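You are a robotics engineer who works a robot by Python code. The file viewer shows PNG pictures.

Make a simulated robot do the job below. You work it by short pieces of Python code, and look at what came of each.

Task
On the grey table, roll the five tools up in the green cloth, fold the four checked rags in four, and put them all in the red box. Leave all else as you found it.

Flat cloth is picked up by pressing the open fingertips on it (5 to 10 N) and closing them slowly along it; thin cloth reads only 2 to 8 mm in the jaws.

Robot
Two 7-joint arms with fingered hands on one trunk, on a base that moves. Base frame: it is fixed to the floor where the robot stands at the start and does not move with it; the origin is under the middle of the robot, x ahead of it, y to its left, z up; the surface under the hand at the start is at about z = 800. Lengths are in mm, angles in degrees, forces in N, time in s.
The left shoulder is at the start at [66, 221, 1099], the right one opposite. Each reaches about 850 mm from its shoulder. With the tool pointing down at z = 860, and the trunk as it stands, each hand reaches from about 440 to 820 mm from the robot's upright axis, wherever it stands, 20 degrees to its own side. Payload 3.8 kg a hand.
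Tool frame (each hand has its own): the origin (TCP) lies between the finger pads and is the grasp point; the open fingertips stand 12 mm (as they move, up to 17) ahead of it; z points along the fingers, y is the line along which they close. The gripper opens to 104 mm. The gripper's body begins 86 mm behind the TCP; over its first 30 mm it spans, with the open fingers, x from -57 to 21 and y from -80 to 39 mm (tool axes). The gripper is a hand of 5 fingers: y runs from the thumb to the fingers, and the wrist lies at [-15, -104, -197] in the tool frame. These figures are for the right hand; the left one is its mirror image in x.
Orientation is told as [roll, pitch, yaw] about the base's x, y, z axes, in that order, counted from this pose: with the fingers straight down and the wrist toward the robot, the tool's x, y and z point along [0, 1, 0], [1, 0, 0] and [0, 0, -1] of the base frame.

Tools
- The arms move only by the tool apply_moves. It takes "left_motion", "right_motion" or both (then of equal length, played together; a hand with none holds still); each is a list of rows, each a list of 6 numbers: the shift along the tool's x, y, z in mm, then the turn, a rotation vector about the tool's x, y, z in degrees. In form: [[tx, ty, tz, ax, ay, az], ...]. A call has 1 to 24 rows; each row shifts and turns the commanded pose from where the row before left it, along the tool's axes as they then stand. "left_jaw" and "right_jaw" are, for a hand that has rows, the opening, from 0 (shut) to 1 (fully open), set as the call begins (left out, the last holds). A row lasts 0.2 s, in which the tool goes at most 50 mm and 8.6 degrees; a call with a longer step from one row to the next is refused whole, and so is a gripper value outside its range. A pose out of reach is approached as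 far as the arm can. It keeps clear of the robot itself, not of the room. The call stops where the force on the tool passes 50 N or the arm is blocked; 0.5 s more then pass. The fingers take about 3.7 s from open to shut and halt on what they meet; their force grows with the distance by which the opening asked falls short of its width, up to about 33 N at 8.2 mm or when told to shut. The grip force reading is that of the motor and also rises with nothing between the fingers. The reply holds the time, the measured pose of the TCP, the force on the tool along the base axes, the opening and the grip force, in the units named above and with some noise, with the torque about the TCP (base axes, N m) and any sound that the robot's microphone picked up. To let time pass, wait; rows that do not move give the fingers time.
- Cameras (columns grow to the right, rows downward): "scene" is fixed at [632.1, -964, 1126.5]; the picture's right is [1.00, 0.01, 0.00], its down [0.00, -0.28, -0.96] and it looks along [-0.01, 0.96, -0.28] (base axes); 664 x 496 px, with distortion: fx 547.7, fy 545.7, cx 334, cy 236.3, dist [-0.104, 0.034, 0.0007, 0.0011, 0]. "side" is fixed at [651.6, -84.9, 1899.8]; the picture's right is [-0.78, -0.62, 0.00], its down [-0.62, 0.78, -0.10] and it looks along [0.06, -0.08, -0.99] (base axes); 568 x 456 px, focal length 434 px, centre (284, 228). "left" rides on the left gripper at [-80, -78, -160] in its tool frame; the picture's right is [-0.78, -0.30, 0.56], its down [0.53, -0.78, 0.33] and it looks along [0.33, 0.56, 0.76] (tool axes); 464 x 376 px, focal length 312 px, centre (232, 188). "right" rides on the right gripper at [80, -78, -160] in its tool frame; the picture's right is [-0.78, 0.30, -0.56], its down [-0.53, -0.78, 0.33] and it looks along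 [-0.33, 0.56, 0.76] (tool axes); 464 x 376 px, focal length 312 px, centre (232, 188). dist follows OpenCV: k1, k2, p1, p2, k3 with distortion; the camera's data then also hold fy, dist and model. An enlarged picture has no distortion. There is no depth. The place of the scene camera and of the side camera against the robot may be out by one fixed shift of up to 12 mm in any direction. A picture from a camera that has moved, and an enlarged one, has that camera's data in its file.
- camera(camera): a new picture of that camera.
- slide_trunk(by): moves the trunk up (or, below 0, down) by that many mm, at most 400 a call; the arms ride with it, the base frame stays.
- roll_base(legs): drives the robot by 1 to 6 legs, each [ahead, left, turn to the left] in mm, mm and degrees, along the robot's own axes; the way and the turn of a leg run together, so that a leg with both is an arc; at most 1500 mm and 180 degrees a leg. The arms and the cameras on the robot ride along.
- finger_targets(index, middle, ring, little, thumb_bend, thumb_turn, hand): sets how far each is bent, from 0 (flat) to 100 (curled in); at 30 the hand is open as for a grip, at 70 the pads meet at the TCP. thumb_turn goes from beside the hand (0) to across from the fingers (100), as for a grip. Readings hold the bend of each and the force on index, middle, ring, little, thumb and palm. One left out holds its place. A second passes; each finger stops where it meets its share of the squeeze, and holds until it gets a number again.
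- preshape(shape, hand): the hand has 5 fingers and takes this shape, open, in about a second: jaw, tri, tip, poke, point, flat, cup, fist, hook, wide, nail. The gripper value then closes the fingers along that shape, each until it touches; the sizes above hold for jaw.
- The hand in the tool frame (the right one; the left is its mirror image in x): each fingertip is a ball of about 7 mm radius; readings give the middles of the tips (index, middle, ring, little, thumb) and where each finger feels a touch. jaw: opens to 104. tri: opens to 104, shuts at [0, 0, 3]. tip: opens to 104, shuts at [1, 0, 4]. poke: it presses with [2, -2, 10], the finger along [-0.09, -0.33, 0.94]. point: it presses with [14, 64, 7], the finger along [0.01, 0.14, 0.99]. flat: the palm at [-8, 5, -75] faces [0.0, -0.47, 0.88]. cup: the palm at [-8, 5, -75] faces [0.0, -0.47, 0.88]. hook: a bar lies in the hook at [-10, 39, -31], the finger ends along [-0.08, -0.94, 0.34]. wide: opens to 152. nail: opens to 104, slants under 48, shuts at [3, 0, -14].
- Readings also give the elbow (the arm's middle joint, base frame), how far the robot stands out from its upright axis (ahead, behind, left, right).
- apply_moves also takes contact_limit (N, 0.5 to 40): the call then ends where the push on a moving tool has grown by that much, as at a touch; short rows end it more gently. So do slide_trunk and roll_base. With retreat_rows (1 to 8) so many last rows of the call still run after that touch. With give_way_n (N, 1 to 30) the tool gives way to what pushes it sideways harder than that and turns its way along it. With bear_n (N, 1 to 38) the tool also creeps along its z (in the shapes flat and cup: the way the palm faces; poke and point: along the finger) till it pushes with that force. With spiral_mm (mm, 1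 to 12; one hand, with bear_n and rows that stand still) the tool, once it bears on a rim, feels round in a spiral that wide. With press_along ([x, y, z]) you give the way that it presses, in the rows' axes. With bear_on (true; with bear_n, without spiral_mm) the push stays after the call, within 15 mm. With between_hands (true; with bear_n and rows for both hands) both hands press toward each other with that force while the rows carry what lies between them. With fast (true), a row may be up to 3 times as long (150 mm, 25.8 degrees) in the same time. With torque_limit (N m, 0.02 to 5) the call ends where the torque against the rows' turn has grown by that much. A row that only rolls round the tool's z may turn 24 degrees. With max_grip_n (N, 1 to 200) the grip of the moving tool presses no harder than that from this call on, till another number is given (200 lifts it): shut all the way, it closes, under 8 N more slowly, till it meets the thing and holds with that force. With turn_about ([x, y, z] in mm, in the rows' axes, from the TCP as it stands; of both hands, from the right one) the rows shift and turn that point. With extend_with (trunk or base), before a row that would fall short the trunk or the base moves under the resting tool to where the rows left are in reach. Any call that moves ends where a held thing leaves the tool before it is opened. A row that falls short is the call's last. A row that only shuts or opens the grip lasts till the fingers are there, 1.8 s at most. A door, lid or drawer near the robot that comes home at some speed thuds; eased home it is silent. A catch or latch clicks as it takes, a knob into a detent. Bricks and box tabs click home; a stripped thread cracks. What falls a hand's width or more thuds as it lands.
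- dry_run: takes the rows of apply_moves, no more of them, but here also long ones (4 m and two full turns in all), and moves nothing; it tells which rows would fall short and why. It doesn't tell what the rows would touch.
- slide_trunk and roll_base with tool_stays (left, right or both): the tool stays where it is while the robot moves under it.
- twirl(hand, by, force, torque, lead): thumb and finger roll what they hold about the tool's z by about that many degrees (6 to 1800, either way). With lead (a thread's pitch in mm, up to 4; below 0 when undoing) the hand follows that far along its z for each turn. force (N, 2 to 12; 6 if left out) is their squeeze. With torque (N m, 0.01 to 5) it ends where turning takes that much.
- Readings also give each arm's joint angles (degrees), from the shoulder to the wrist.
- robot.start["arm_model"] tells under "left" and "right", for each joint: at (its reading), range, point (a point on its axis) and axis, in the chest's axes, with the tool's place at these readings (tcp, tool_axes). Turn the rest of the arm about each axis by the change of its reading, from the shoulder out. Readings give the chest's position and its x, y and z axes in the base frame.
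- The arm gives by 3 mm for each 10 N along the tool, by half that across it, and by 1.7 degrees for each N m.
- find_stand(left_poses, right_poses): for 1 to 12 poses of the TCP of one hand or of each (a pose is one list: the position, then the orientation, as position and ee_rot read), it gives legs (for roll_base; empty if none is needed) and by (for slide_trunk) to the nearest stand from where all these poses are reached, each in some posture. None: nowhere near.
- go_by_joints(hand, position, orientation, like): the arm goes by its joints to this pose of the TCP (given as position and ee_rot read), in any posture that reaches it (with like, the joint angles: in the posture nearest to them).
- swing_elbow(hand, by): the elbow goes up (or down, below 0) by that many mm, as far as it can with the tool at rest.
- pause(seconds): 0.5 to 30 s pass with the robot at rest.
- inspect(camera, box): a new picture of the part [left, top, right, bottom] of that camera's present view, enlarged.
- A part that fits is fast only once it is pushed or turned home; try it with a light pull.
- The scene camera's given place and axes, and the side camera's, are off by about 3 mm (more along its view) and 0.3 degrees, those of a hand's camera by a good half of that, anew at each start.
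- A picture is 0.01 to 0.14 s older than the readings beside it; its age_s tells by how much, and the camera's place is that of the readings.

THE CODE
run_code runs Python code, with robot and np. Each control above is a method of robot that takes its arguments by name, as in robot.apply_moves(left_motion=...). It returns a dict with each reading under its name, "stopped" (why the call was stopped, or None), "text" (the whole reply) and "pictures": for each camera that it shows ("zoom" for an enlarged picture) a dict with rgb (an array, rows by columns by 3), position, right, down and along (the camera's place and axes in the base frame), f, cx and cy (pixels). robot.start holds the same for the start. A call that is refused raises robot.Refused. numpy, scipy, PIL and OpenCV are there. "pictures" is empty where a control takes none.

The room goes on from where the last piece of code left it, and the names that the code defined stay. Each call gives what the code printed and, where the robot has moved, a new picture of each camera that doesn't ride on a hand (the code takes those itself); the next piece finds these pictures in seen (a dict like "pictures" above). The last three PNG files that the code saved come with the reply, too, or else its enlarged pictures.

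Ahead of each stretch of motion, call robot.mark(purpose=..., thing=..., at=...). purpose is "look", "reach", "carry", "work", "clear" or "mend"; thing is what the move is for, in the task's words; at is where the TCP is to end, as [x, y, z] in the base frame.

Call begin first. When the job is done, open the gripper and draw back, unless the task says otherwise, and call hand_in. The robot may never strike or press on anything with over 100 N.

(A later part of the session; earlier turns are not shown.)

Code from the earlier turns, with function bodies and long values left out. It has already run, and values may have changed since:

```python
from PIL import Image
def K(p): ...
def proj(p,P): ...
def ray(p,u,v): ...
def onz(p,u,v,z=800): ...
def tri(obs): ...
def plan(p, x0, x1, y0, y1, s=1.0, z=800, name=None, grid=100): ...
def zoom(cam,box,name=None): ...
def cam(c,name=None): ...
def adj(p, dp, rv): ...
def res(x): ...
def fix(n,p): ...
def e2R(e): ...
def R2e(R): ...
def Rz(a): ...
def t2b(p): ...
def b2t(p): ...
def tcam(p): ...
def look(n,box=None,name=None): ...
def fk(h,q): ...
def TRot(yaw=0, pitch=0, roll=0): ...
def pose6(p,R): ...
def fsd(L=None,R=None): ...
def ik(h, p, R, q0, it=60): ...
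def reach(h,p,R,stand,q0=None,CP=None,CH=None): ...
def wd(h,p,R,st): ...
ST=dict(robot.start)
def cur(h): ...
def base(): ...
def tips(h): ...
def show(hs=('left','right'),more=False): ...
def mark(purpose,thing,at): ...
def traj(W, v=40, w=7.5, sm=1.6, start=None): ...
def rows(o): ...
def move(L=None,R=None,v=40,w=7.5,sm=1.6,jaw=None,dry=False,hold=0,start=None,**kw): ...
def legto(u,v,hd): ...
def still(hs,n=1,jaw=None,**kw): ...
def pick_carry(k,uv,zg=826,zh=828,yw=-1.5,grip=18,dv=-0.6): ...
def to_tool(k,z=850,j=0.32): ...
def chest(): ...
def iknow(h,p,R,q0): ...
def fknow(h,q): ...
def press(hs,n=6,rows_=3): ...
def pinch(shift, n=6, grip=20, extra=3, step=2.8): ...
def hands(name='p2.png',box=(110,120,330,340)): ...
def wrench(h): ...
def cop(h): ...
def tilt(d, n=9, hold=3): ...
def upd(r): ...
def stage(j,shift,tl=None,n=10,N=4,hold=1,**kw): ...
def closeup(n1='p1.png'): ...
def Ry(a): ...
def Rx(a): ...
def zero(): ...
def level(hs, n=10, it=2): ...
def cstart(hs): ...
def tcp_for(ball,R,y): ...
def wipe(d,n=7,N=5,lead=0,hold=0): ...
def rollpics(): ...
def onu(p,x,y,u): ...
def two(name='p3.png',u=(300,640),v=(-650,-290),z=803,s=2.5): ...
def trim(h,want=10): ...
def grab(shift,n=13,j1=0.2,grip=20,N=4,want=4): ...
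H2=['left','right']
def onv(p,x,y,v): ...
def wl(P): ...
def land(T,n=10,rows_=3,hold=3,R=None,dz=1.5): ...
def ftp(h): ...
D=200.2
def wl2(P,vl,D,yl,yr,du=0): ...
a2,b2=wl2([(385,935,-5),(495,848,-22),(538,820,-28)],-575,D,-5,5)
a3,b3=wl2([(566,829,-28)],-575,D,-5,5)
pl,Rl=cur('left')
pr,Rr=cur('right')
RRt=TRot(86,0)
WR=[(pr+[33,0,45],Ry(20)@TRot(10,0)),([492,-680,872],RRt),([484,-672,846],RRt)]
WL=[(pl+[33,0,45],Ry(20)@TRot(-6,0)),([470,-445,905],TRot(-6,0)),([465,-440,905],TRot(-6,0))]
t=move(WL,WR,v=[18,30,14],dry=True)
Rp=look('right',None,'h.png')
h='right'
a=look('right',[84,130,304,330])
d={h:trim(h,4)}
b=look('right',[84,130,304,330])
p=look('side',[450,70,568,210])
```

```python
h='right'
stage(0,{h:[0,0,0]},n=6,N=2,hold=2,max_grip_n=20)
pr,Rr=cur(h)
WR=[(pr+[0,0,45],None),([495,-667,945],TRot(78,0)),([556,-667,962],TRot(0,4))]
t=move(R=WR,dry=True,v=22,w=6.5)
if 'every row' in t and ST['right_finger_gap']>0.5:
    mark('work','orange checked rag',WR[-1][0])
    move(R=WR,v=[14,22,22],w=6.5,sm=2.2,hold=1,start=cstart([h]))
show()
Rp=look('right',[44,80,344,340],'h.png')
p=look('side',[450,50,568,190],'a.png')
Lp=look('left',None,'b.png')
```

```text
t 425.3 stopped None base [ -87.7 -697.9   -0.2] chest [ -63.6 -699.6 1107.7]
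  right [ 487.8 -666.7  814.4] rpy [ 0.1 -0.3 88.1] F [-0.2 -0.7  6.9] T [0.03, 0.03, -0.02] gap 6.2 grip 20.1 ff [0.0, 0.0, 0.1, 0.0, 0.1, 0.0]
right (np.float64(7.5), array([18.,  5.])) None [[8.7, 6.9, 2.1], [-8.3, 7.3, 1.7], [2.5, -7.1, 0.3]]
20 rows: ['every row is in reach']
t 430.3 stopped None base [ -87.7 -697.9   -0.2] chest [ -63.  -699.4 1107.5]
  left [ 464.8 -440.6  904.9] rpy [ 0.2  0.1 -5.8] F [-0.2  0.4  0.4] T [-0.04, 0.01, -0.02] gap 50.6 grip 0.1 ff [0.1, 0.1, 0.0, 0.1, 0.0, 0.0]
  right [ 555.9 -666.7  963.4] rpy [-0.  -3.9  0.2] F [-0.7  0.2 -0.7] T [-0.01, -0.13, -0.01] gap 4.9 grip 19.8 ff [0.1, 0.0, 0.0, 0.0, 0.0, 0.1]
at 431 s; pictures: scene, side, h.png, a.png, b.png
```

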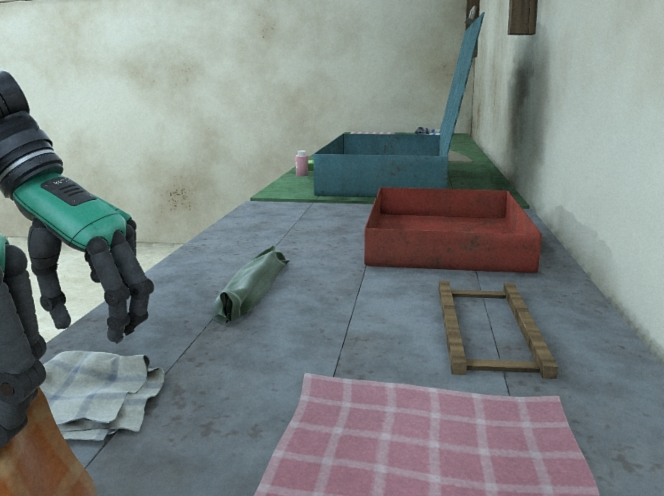

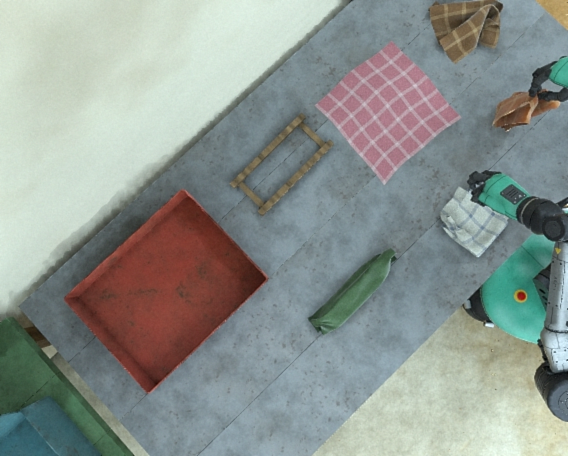

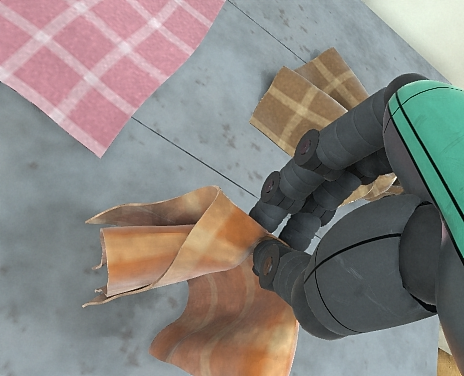

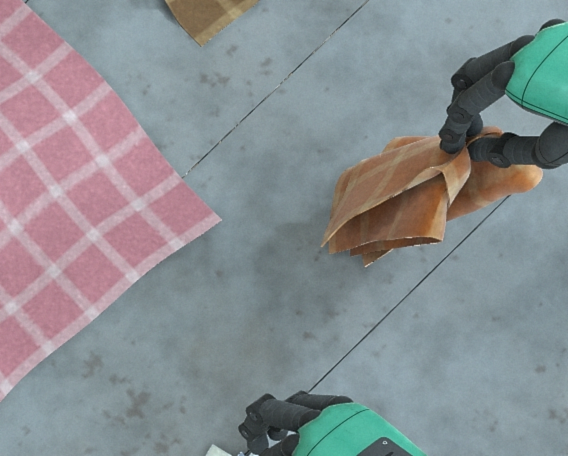

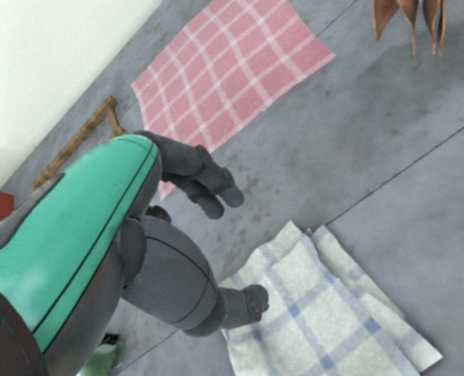

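```python
p=look('side',[485,70,568,140]); plan(p,460,640,-760,-560,4,z=870,name='a.png',grid=20)
Rp=look('right',[100,180,300,376],'h.png')
c=look('scene',[0,330,140,496],'c.png')
```

```text
at 431 s; pictures: a.png, h.png, c.png
```

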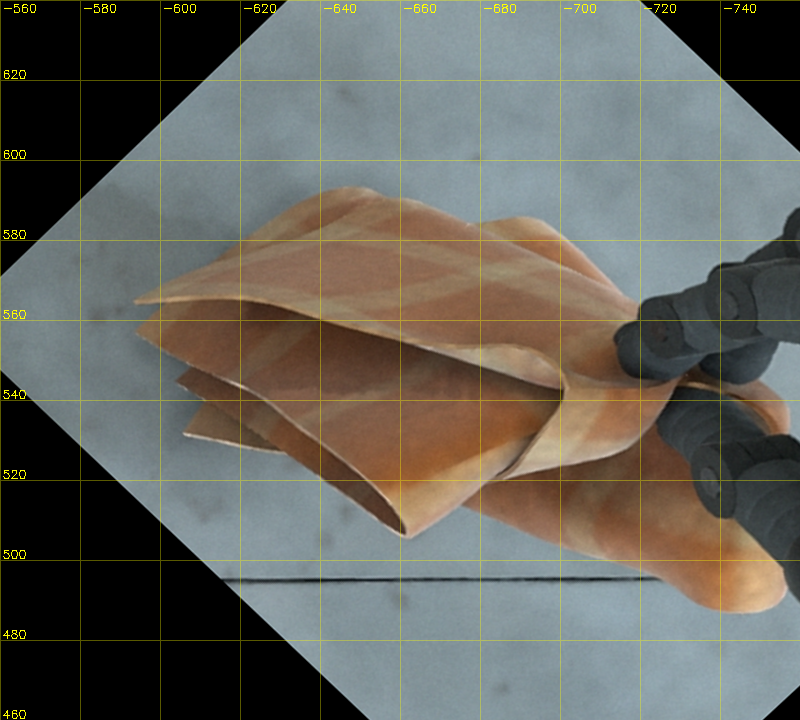

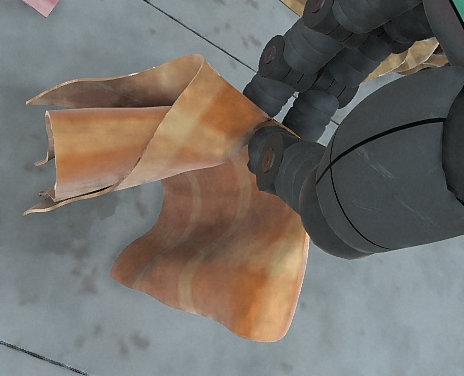

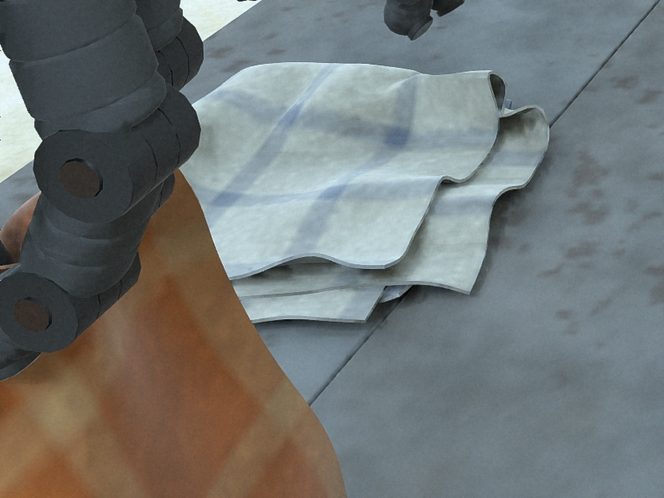

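```python
mark('work','orange checked rag',[380,-667,960])
move(R=[([380,-667,960],TRot(0,0))],v=22,sm=2.5,hold=1,max_grip_n=8)
show()
Rp=look('right',[44,80,344,376],'h.png')
p=look('side',[490,110,568,200],'a.png')
```

```text
t 433.4 stopped None base [ -87.7 -698.    -0.2] chest [ -63.  -699.4 1107.8]
  left [ 464.8 -440.5  904.7] rpy [ 0.2  0.1 -5.8] F [-0.1  0.7  0.4] T [-0.09, 0.01, -0.05] gap 50.6 grip 0.0 ff [0.1, 0.0, 0.2, 0.0, 0.0, 0.0]
  right [ 379.2 -667.7  958.9] rpy [-0.1 -0.3  0.2] F [-0.8  0.3 -0.6] T [-0.03, -0.13, -0.03] gap 1.7 grip 7.8 ff [0.0, 0.0, 0.0, 0.0, 0.0, 0.1]
at 435 s; pictures: scene, side, h.png, a.png
```

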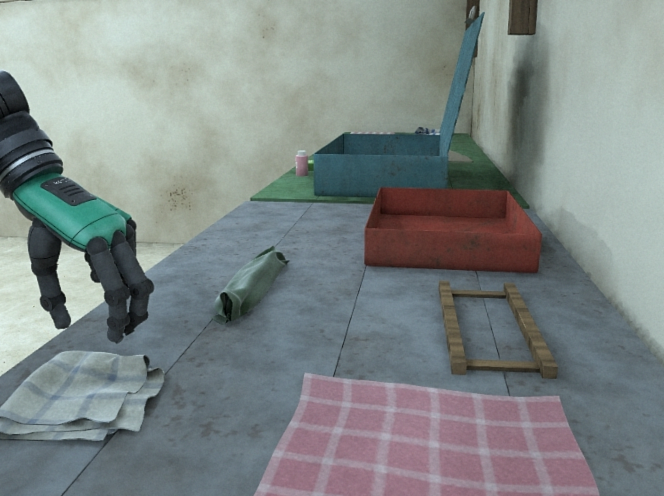

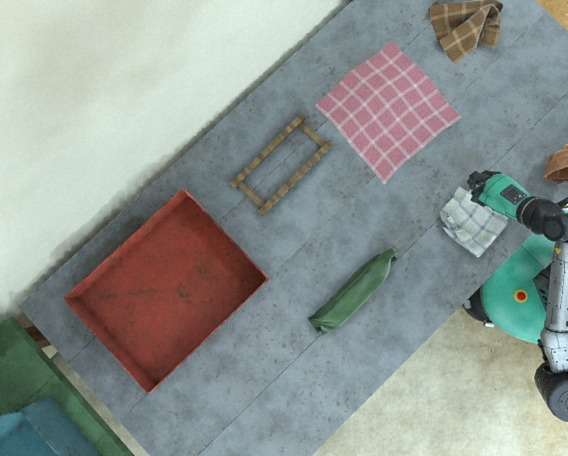

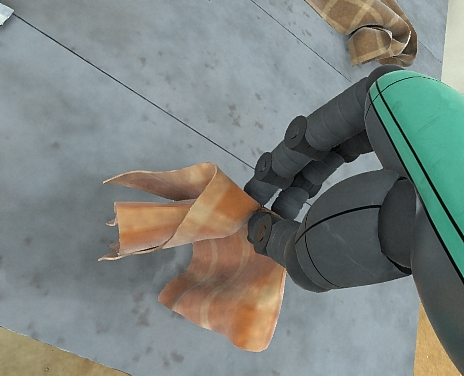

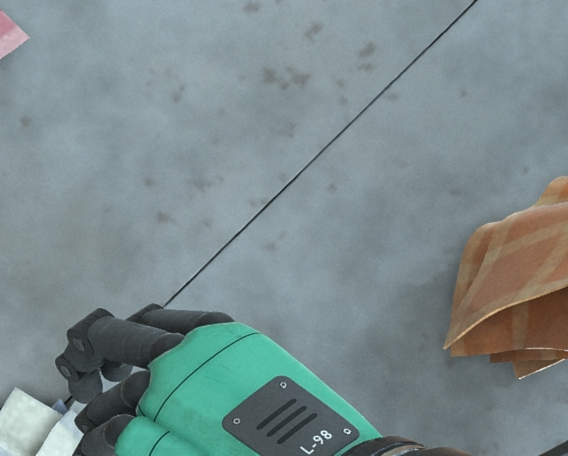

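```python
WR=[([394,-667,940],TRot(0,-6)),([500,-667,850],TRot(0,-22)),([542,-667,824],TRot(0,-28))]
t=move(R=WR+[([572,-667,830],None)],dry=True,v=22)
if 'every row' in t:
    mark('work','orange checked rag',WR[-1][0])
    move(R=WR,v=[18,20,14],sm=2)
show()
Rp=look('right',[24,140,344,376],'h.png')
p=look('side',[480,80,568,190]); plan(p,380,600,-780,-560,3.5,z=808,name='a.png',grid=20)
```

```text
13 rows: ['right hand would fall short: row 12, 13 (row 12: the arm is stretched; short by 16.0 mm and 0.0 degrees; the last pose is in reach with the trunk moved by -50.0 mm; with extend_with the robot looks for a place from which the rows are in reach)']
t 433.4 stopped None base [ -87.7 -698.    -0.2] chest [ -63.  -699.4 1107.8]
  left [ 464.8 -440.5  904.7] rpy [ 0.2  0.1 -5.8] F [-0.1  0.7  0.4] T [-0.09, 0.01, -0.05] gap 50.6 grip 0.0 ff [0.1, 0.0, 0.2, 0.0, 0.0, 0.0]
  right [ 379.2 -667.7  958.9] rpy [-0.1 -0.3  0.2] F [-0.8  0.3 -0.6] T [-0.03, -0.13, -0.03] gap 1.7 grip 7.8 ff [0.0, 0.0, 0.0, 0.0, 0.0, 0.1]
at 436 s; pictures: scene, side, h.png, a.png
```

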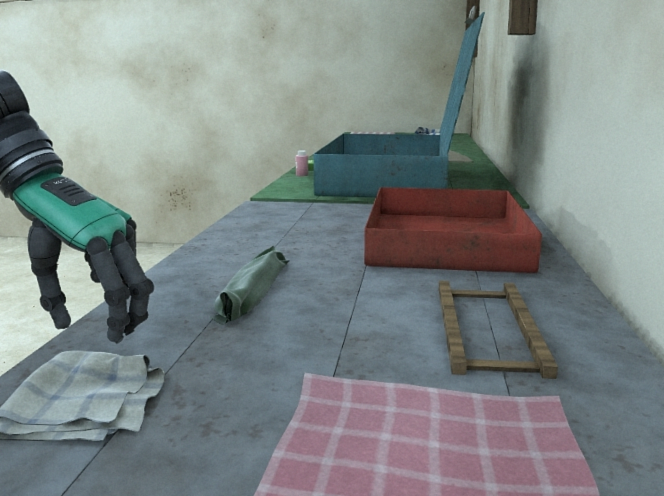

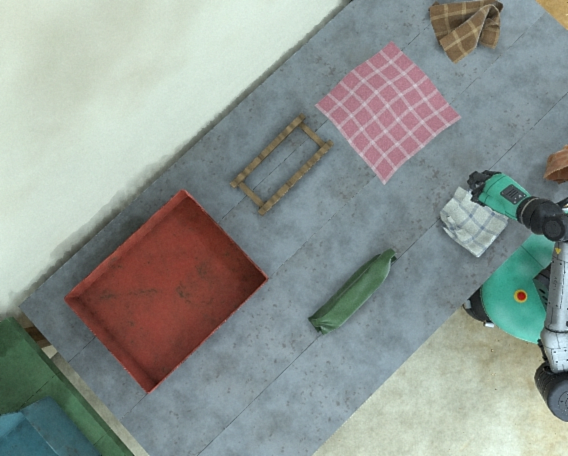

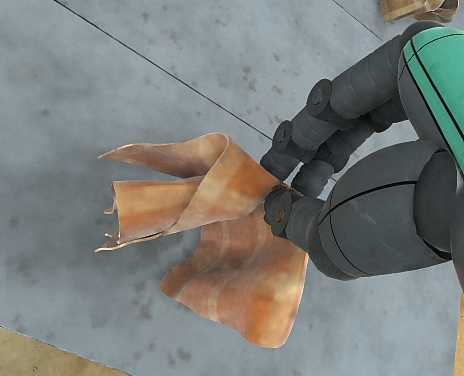

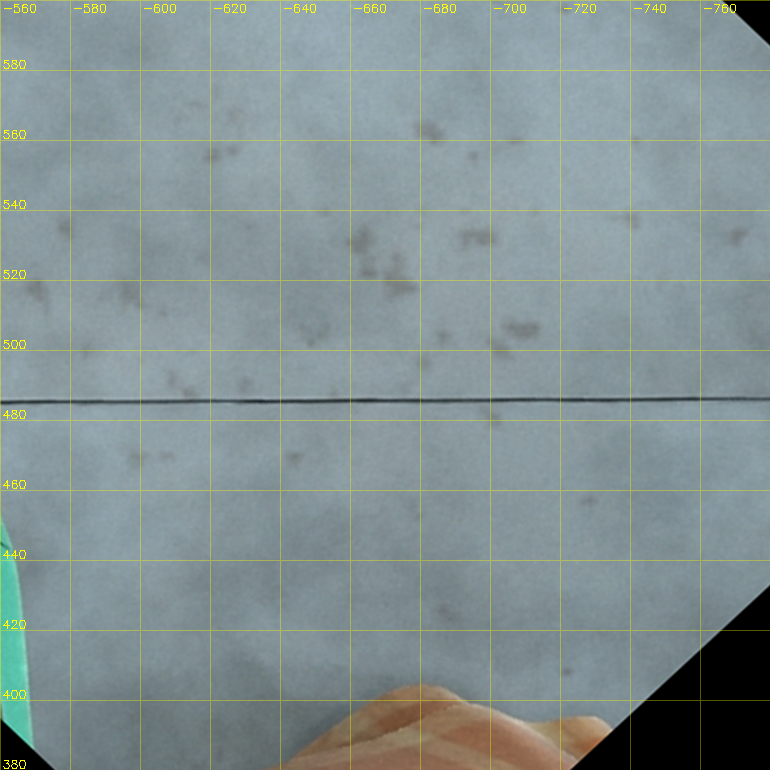

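```python
WR=[([394,-667,940],TRot(0,-4)),([500,-667,850],TRot(0,-14)),([544,-667,823],TRot(0,-18))]
t=move(R=WR+[([574,-667,830],None)],dry=True,v=22)
if 'every row' in t:
    mark('work','orange checked rag',WR[-1][0])
    move(R=WR,v=[18,20,14],sm=2)
show()
Rp=look('right',[24,140,344,376],'h.png')
p=look('side',[480,80,568,190]); plan(p,380,600,-780,-560,3.5,z=808,name='a.png',grid=20)
Lp=look('left',[300,0,464,160],'b.png')
```

```text
13 rows: ['every row is in reach']
t 438.7 stopped None base [ -87.7 -698.    -0.2] chest [ -63.2 -699.4 1108.1]
  left [ 464.8 -440.5  904.9] rpy [ 0.2  0.1 -5.8] F [-0.1  0.6  0.4] T [-0.08, 0.01, -0.04] gap 50.6 grip 0.1 ff [0.0, 0.0, 0.0, 0.0, 0.1, 0.0]
  right [ 543.4 -667.4  823. ] rpy [-0.  18.3 -0.1] F [-1.2 -0.1 -0.5] T [0.02, -0.17, -0.01] gap 1.7 grip 7.5 ff [0.0, 0.1, 0.0, 0.1, 0.1, 0.0]
at 439 s; pictures: scene, side, h.png, a.png, b.png
```

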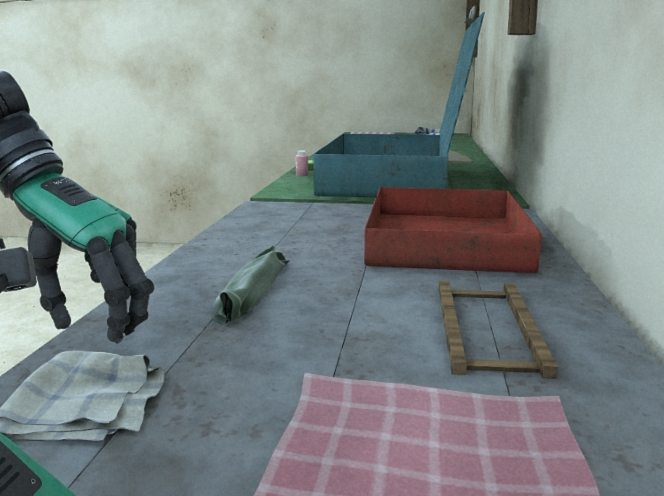

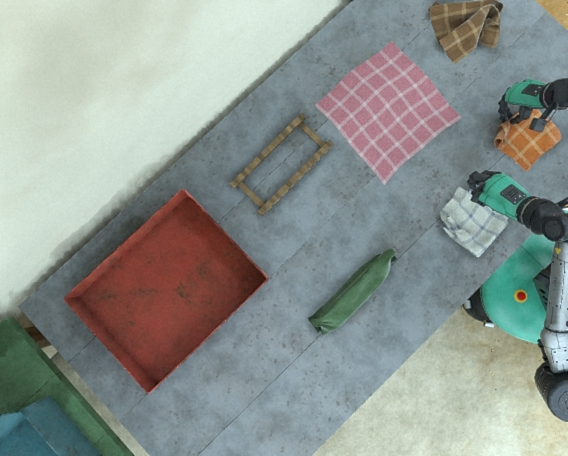

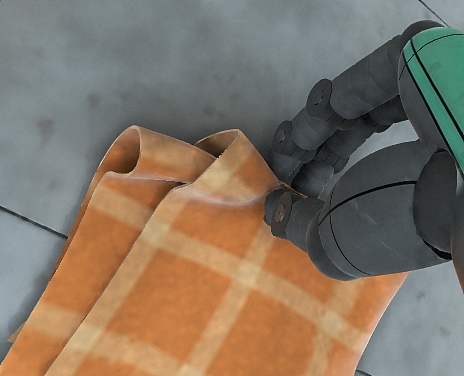

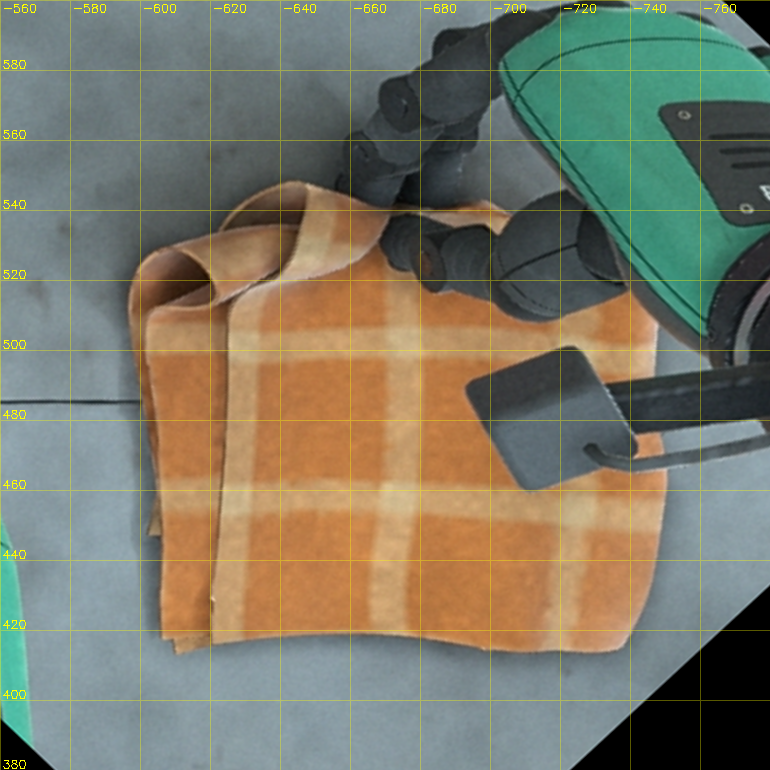

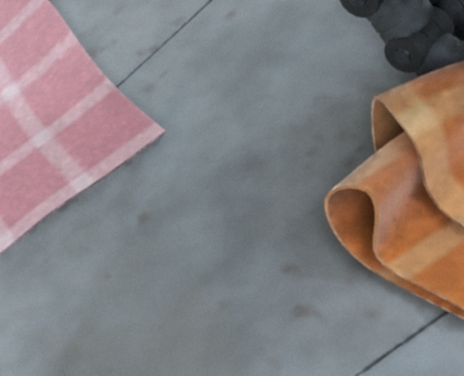

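```python
mark('clear','orange checked rag',[557,-798,905])
pr,Rr=cur('right')
move(R=[(pr+[4,0,3],None),(pr+[30,0,6],None)],v=[3,9],sm=1,jaw=0.3,max_grip_n=20)
WR=[(pr+[32,0,50],TRot(0,-14)),([552,-800,905],TRot(5,0))]
WL=[([480,-460,905],None),([552,-592,901],TRot(-5,-0.6))]
t=move(WL,WR,dry=True,v=[16,30])
if 'every row' in t:
    move(WL,WR,v=[16,30],jaw=0.42)
show()
p=look('side',[305,30,470,195]); plan(p,600,950,-640,-290,2.4,z=803,name='a.png',grid=20)
two('p3.png',u=(380,600),v=(-790,-570))
c=look('side',[420,0,510,70],'c.png')
```

```text
10 rows: ['every row is in reach']
t 443.0 stopped None base [ -87.7 -698.    -0.2] chest [ -63.  -699.3 1107.5]
  left [ 551.4 -592.2  902.3] rpy [-0.2  0.3 -5.3] F [-0.2  0.8  0.4] T [-0.1, -0.01, -0.04] gap 43.0 grip 0.1 ff [0.0, 0.1, 0.1, 0.1, 0.2, 0.0]
  right [ 551.2 -800.1  904.1] rpy [0.3 0.2 4.9] F [-0.7  0.4 -0.7] T [-0.02, -0.12, -0.04] gap 41.9 grip 0.0 ff [0.1, 0.0, 0.0, 0.0, 0.1, 0.1]
at 443 s; pictures: scene, side, a.png, p3.png, c.png
```

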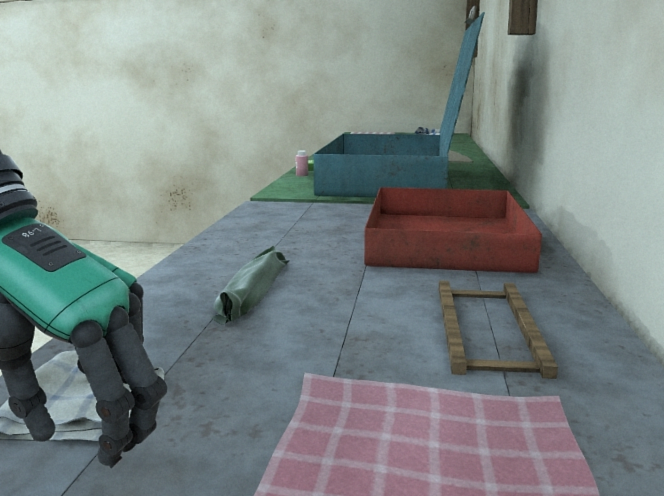

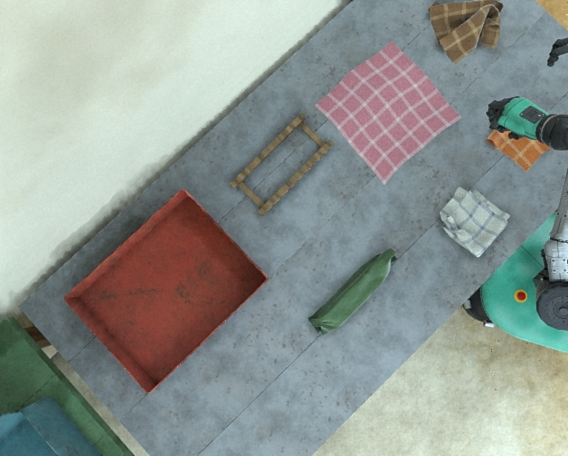

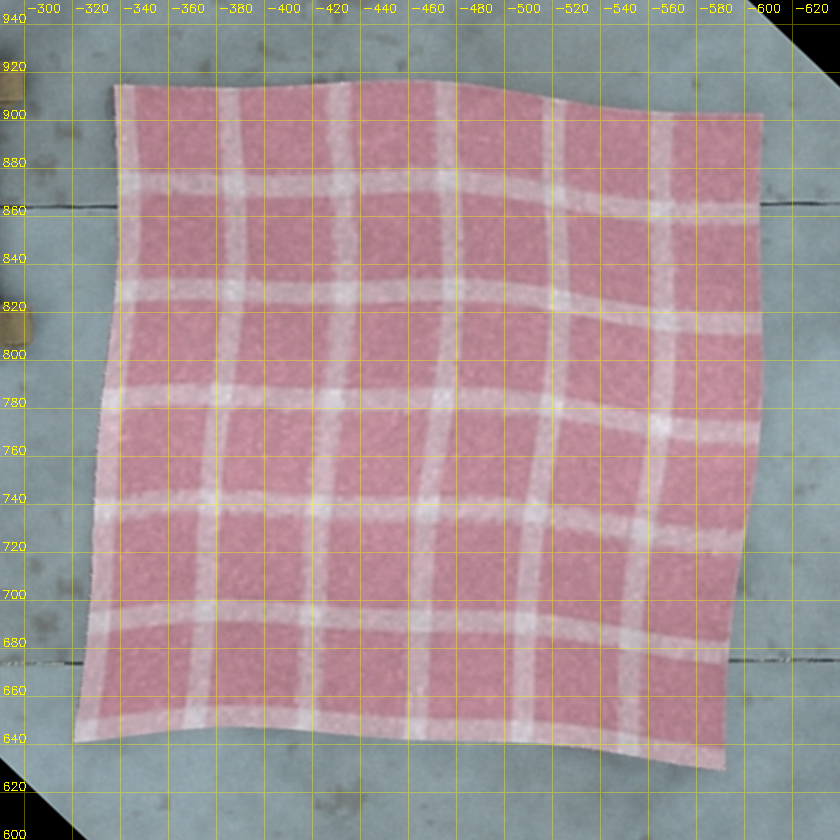

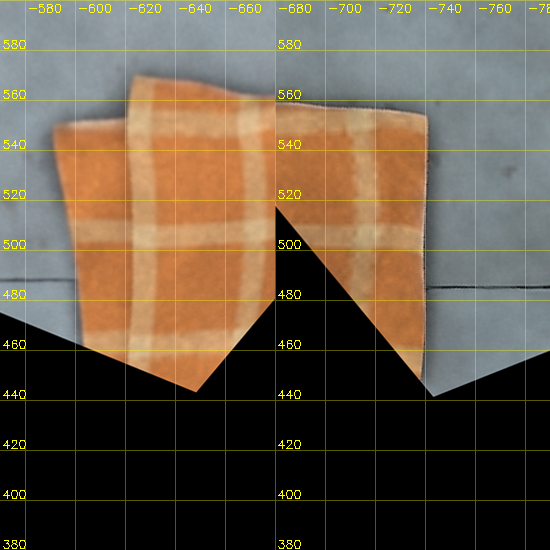

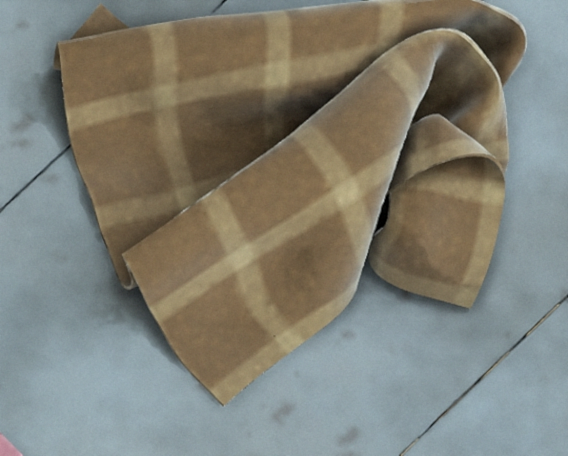

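```python
mark('reach','pink checked rag',[784,-367,840])
b=base()
l1=legto(-10,-520,0); l2=[145.0,50.0,0.0]
r=upd(robot.roll_base(legs=[l1,l2])); print(r['stopped']); show()
RL=TRot(-9,-0.3); RRt=TRot(-1,-0.1)
WL=[([784.5,-367,832],RL)]; WR=[([772,-571,836],RRt)]
t=move(WL,WR,v=22,dry=True)
if 'every row' in t and not r['stopped']:
    move(WL,WR,v=22)
zero();show()
two('p3.png',u=(680,940),v=(-630,-310))
```

```text
None
t 446.2 stopped None base [ 132.4 -477.3    0.1] chest [ 157.4 -479.  1107.5]
  left [ 772.3 -373.3  902.8] rpy [-0.3  0.2 -5.4] F [-0.2  0.5  0.5] T [-0.05, 0.0, -0.03] gap 43.0 grip 0.0 ff [0.0, 0.1, 0.1, 0.0, 0.0, 0.0]
  right [ 772.3 -580.5  905.3] rpy [0.1 0.  4.8] F [-0.7 -0.  -0.4] T [0.02, -0.11, -0.03] gap 41.9 grip 0.0 ff [0.1, 0.0, 0.0, 0.1, 0.1, 0.0]
5 rows: ['every row is in reach']
t 447.7 stopped None base [ 132.4 -477.4    0.1] chest [ 158.4 -478.8 1107.3]
  left [ 785.8 -366.4  831.5] rpy [ 0.   0.1 -8.8] F [-0.4  0.6  0.6] T [-0.07, -0.01, -0.03] gap 43.0 grip 0.0 ff [0.0, 0.0, 0.1, 0.1, 0.1, 0.0]
  right [ 772.9 -570.6  834.8] rpy [ 0.1  0.4 -0.9] F [-0.8  0.3 -0.2] T [-0.02, -0.12, -0.03] gap 41.9 grip 0.1 ff [0.0, 0.0, 0.1, 0.0, 0.1, 0.1]
at 448 s; pictures: scene, side, p3.png
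```

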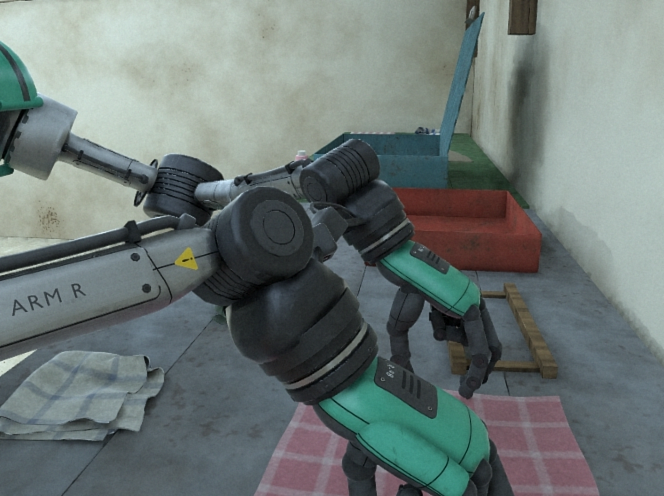

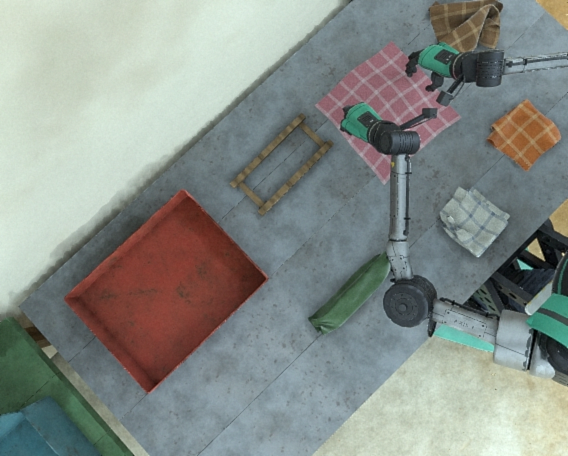

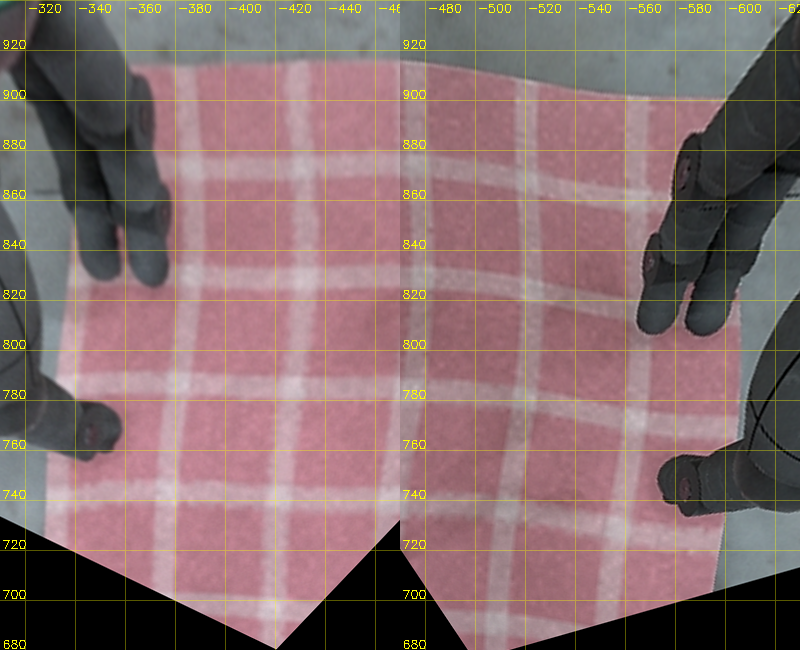

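```python
land({'left':[785,-367],'right':[770,-571]},n=8,rows_=2)
d={h:trim(h,0) for h in H2}
```

```text
t 448.8 stopped None base [ 132.4 -477.4    0.1] chest [ 156.  -478.7 1107.7]
  left [ 784.2 -368.3  810.2] rpy [ 0.  -0.3 -8.9] F [ 0.4  0.6 10.7] T [-0.01, 0.04, -0.01] gap 44.1 grip 0.1 ff [0.0, 0.0, 0.1, 0.0, 0.2, 0.0]
  right [ 770.  -570.8  814.5] rpy [ 0.2  0.1 -0.9] F [-1.1 -0.4  9.9] T [0.01, -0.13, -0.02] gap 44.1 grip 0.0 ff [0.1, 0.0, 0.0, 0.0, 0.0, 0.1]
left (np.float64(10.1), array([ 5., -6.])) [[811.8, -382.0, 806.2], [813.9, -363.8, 806.2], [756.3, -363.7, 806.7]]
right (np.float64(10.1), array([3., 1.])) [[799.3, -562.4, 809.7], [799.5, -580.1, 811.2], [741.7, -570.2, 811.1]]
  press left 10.1 [ 5. -6.] z 810.2 ff [0.0, 0.0, 0.1, 0.0, 0.2, 0.0] trim -0.1
  press right 10.1 [3. 1.] z 814.5 ff [0.1, 0.0, 0.0, 0.0, 0.0, 0.1] trim 0.02
at 449 s; pictures: scene, side
```

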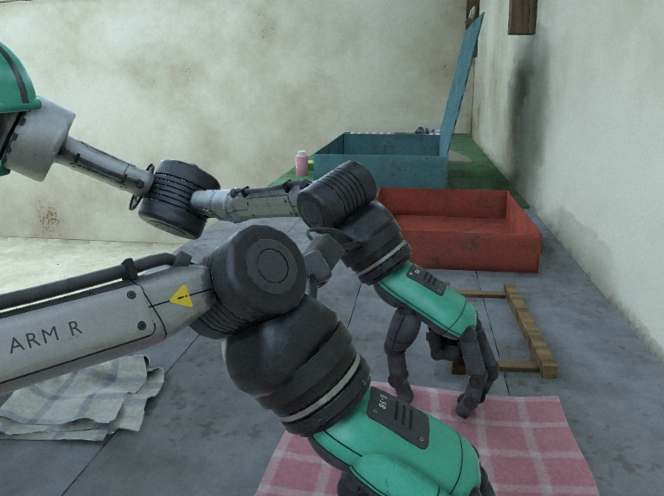

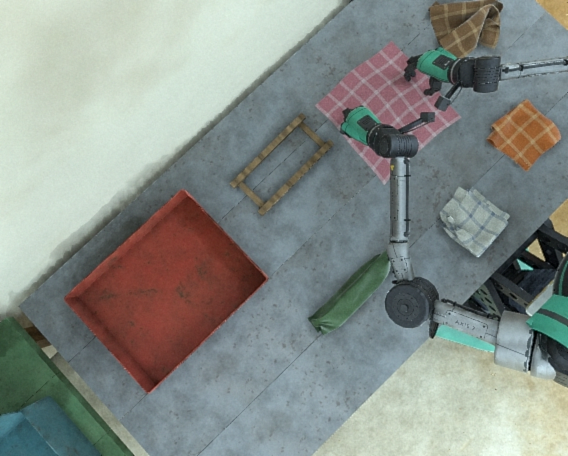

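```python
mark('work','pink checked rag',[785,-367,811])
stage(0.2,{h:[0,0,0] for h in H2},n=10,N=4,hold=0)
closeup('p1.png')
two('p3.png',u=(680,940),v=(-630,-310))
c=look('scene',[380,340,580,460],'c.png')
```

```text
t 450.6 stopped None base [ 132.4 -477.3    0.1] chest [ 156.  -478.7 1107.6]
  left [ 785.  -369.   809.3] rpy [-0.2 -0.5 -9. ] F [ 1.7 -1.2 11.2] T [-0.21, -0.11, -0.02] gap 11.1 grip 0.0 ff [0.0, 0.1, 0.1, 0.0, 0.0, 0.0]
  right [ 770.5 -569.9  813.2] rpy [ 0.4 -0.3 -0.8] F [ 0.9  1.5 10.5] T [0.05, -0.21, -0.01] gap 14.6 grip 2.2 ff [0.0, 0.0, 0.0, 0.0, 0.0, 0.0]
left (np.float64(10.6), array([-11.,  11.])) None [[-8.3, 11.0, 2.9], [9.2, 10.7, 2.1], [-0.5, -8.1, 2.0]]
right (np.float64(10.7), array([7., 8.])) None [[8.1, 10.8, 2.8], [-9.0, 12.4, 2.4], [0.5, -8.9, 1.1]]
at 451 s; pictures: scene, side, p1.png, p3.png, c.png
```

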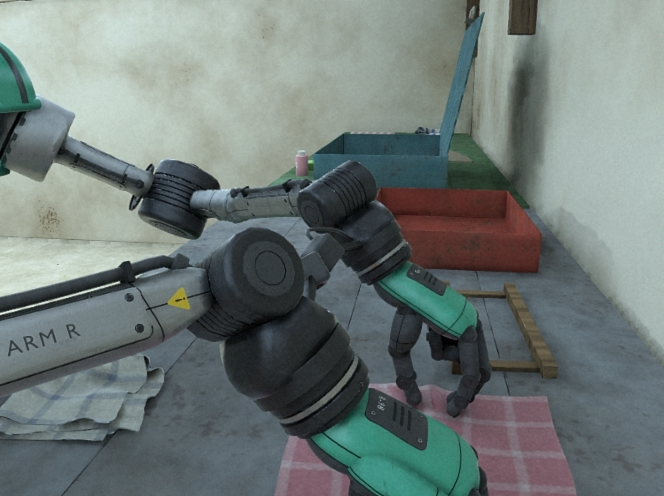

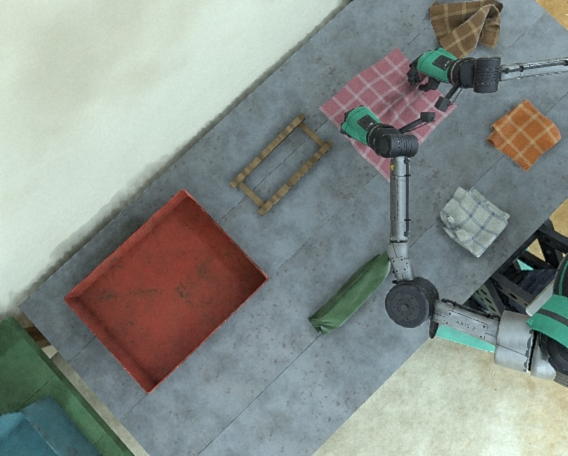

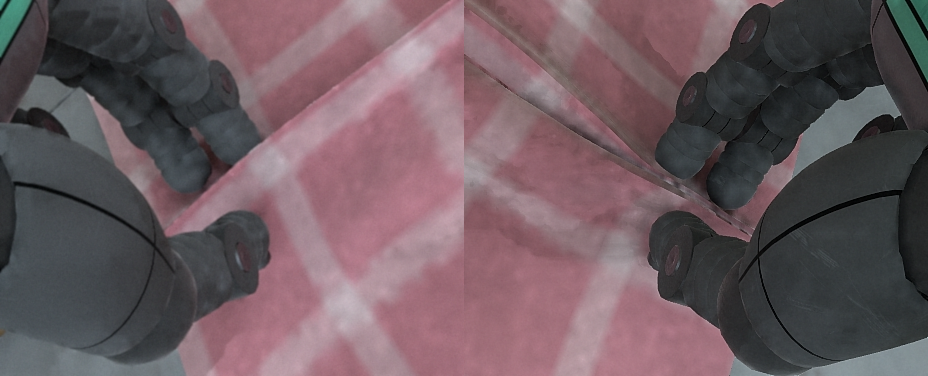

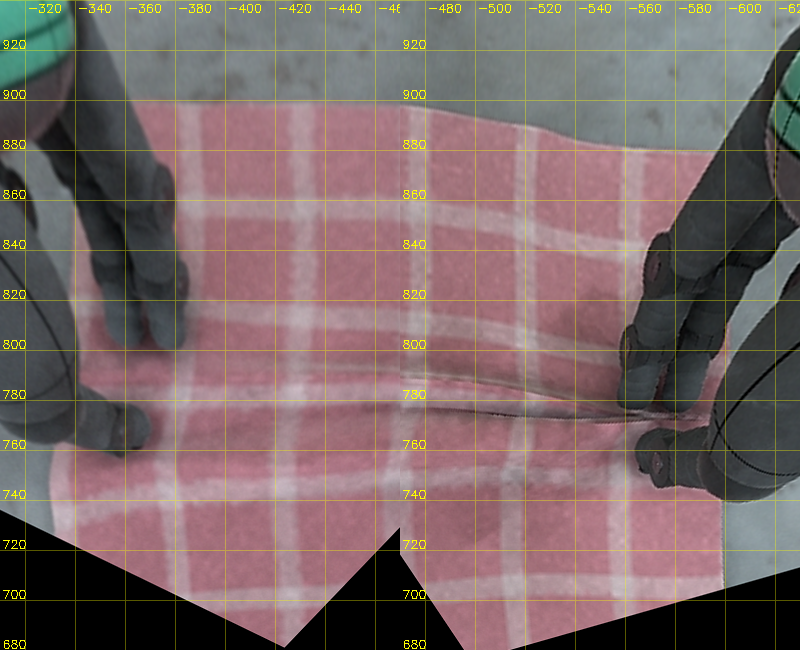

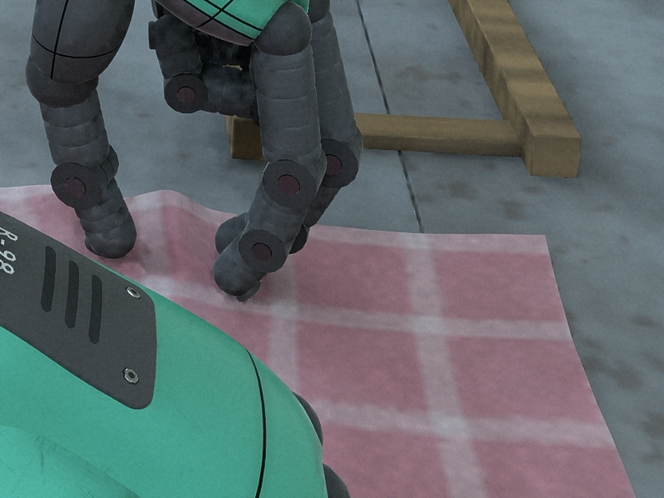

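```python
a={'left_motion':[[float(x) for x in np.r_[cur('left')[1].T@[-5.,0,0],0,0,0]]]*3,'right_motion':[[0]*6]*3}
r=upd(robot.apply_moves(**a,bear_n=7)); print(r['stopped']); show()
a1=look('left',[190,170,350,300]);b1=look('right',[114,170,274,300])
c=look('scene',[380,340,520,440],'c0.png')
stage(0,{'left':[-5,0,0],'right':[0,0,0]},n=6,N=3,hold=2,max_grip_n=16)
c=look('left',[190,170,350,300]);d=look('right',[114,170,274,300])
Image.fromarray(np.vstack([np.hstack([a1['rgb'],b1['rgb']]),np.hstack([c['rgb'],d['rgb']])])).save('h.png')
two('p3.png',u=(680,940),v=(-630,-310))
c=look('scene',[380,340,520,440],'c.png')
```

```text
stopped in row 1 (left hand): the held thing left the tool; the commanded pose is now the measured one
t 452.1 stopped stopped in row 1 (left hand): the held thing left the tool; the commanded pose is now the measured one base [ 132.4 -477.3    0.1] chest [ 158.1 -479.  1107.2]
  left [ 786.4 -369.3  811.1] rpy [-0.1 -0.3 -8.9] F [-1.2  0.3  4.3] T [-0.04, 0.07, -0.01] gap 22.4 grip 0.0 ff [0.1, 0.0, 0.0, 0.1, 0.6, 0.0]
  right [ 772.2 -570.   814.4] rpy [ 0.4 -0.4 -0.9] F [-1.4  0.6  2.4] T [-0.0, -0.12, -0.04] gap 14.6 grip 0.7 ff [0.0, 0.0, 0.0, 0.0, 0.1, 0.1]
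t 454.2 stopped None base [ 132.4 -477.3    0.1] chest [ 157.  -478.9 1107.3]
  left [ 781.5 -369.   811.4] rpy [-0.1 -0.5 -8.9] F [-1.1  0.6  7.6] T [-0.07, 0.06, -0.02] gap 0.0 grip 16.2 ff [0.0, 0.0, 0.0, 0.1, 3.1, 0.1]
  right [ 772.3 -569.7  813.8] rpy [ 0.5 -0.6 -0.9] F [-0.5  0.4  6.6] T [0.04, -0.14, 0.0] gap 8.1 grip 15.6 ff [0.1, 0.0, 0.0, 0.1, 0.0, 0.1]
left (np.float64(7.0), array([ -2., -10.])) [None, None, None, None, [-3.2, -14.7, 12.5]] [[-8.7, 2.7, 4.2], [7.6, 3.3, 4.7], [0.4, -11.3, 3.3]]
right (np.float64(6.8), array([9., 2.])) None [[7.7, 9.6, 2.9], [-10.1, 8.2, 2.8], [-0.4, -6.8, 0.5]]
at 455 s; pictures: scene, side, h.png, p3.png, c.png
```

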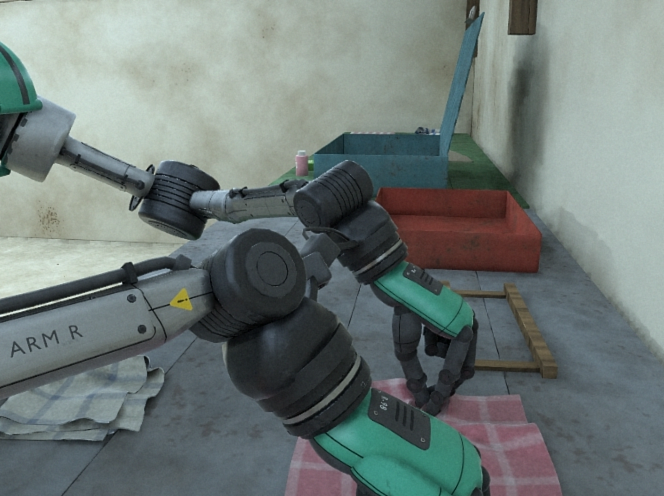

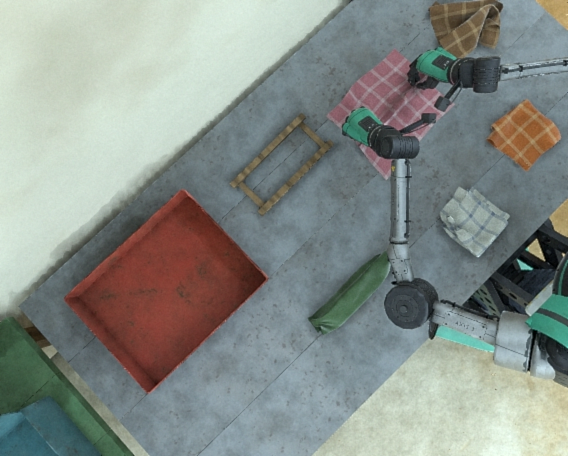

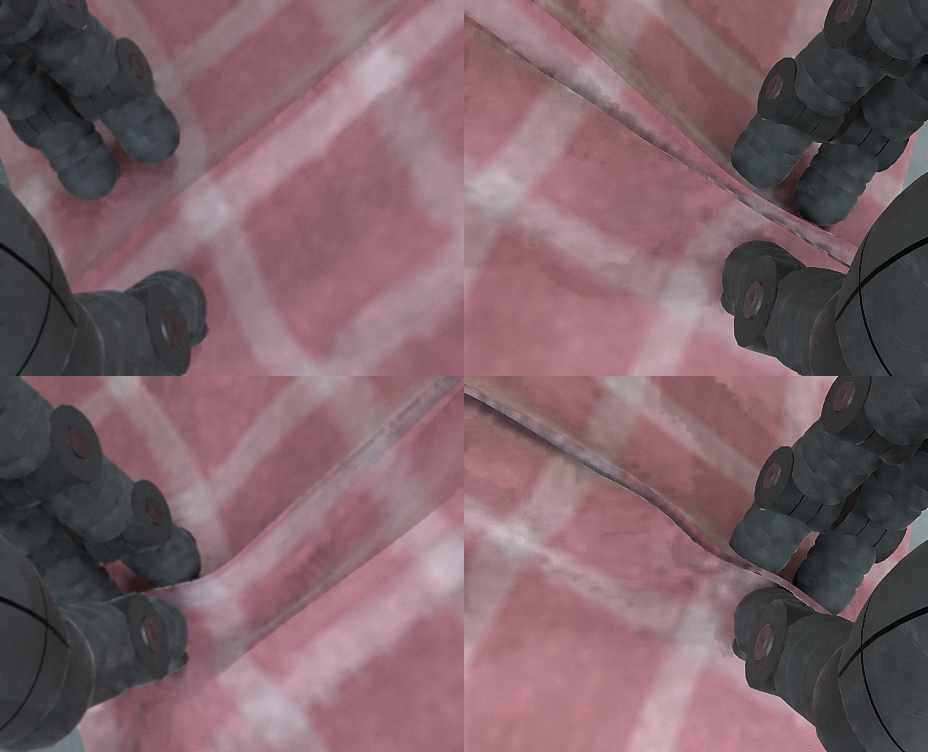

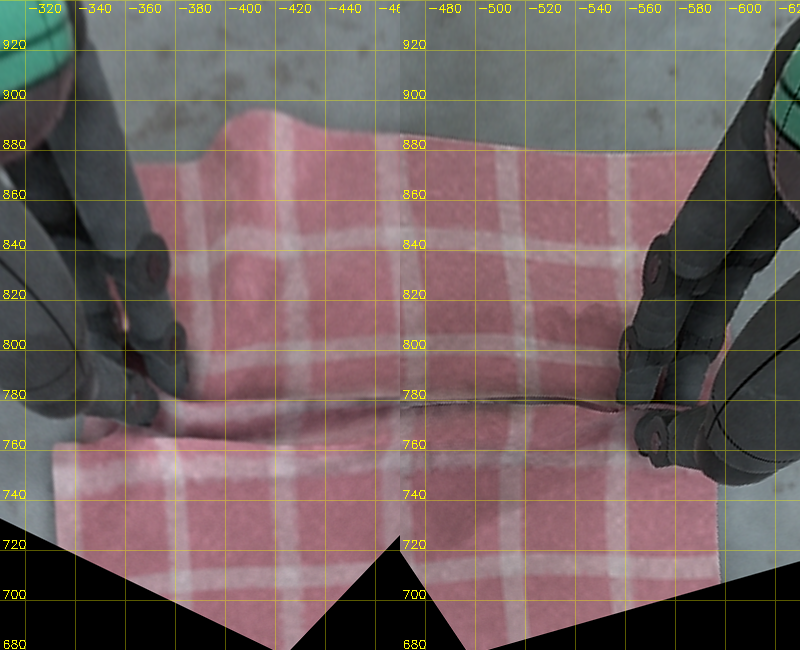

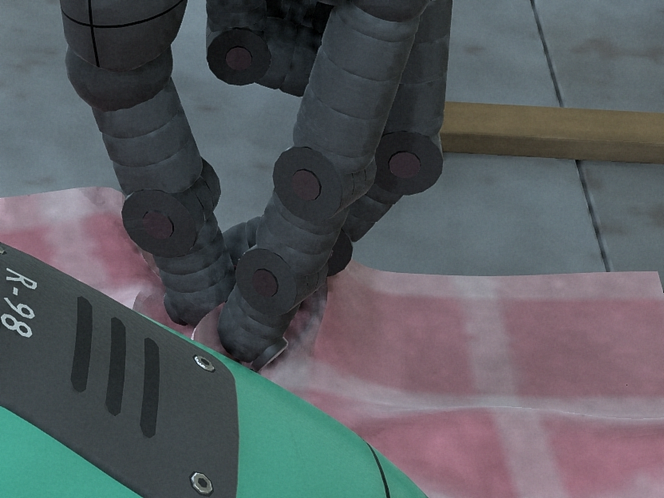

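```python
pl,Rl=cur('left');pr,Rr=cur('right')
mark('work','pink checked rag',[790,-368,850])
move([(pl+[2,0,40],None)],[(pr+[4,-1,40],None)],v=11,start=cstart(H2))
show()
c=look('left',[170,140,370,320]);d=look('right',[94,140,294,320])
Image.fromarray(np.hstack([c['rgb'],d['rgb']])).save('h.png')
c=look('scene',[340,300,560,460],'c.png')
```

```text
t 456.4 stopped None base [ 132.4 -477.3    0.1] chest [ 158.3 -478.8 1107.3]
  left [ 784.4 -369.1  852.2] rpy [-0.1 -0.3 -8.9] F [-0.1  0.1  0.3] T [-0.1, -0.0, -0.04] gap 0.0 grip 15.7 ff [0.0, 0.1, 0.1, 0.0, 0.0, 0.0]
  right [ 776.5 -571.3  854.1] rpy [ 0.4 -0.2 -0.9] F [-0.3  0.7 -0.4] T [0.06, -0.1, 0.01] gap 4.9 grip 16.4 ff [0.0, 0.0, 0.0, 0.0, 0.0, 0.0]
at 459 s; pictures: scene, side, h.png, c.png
```

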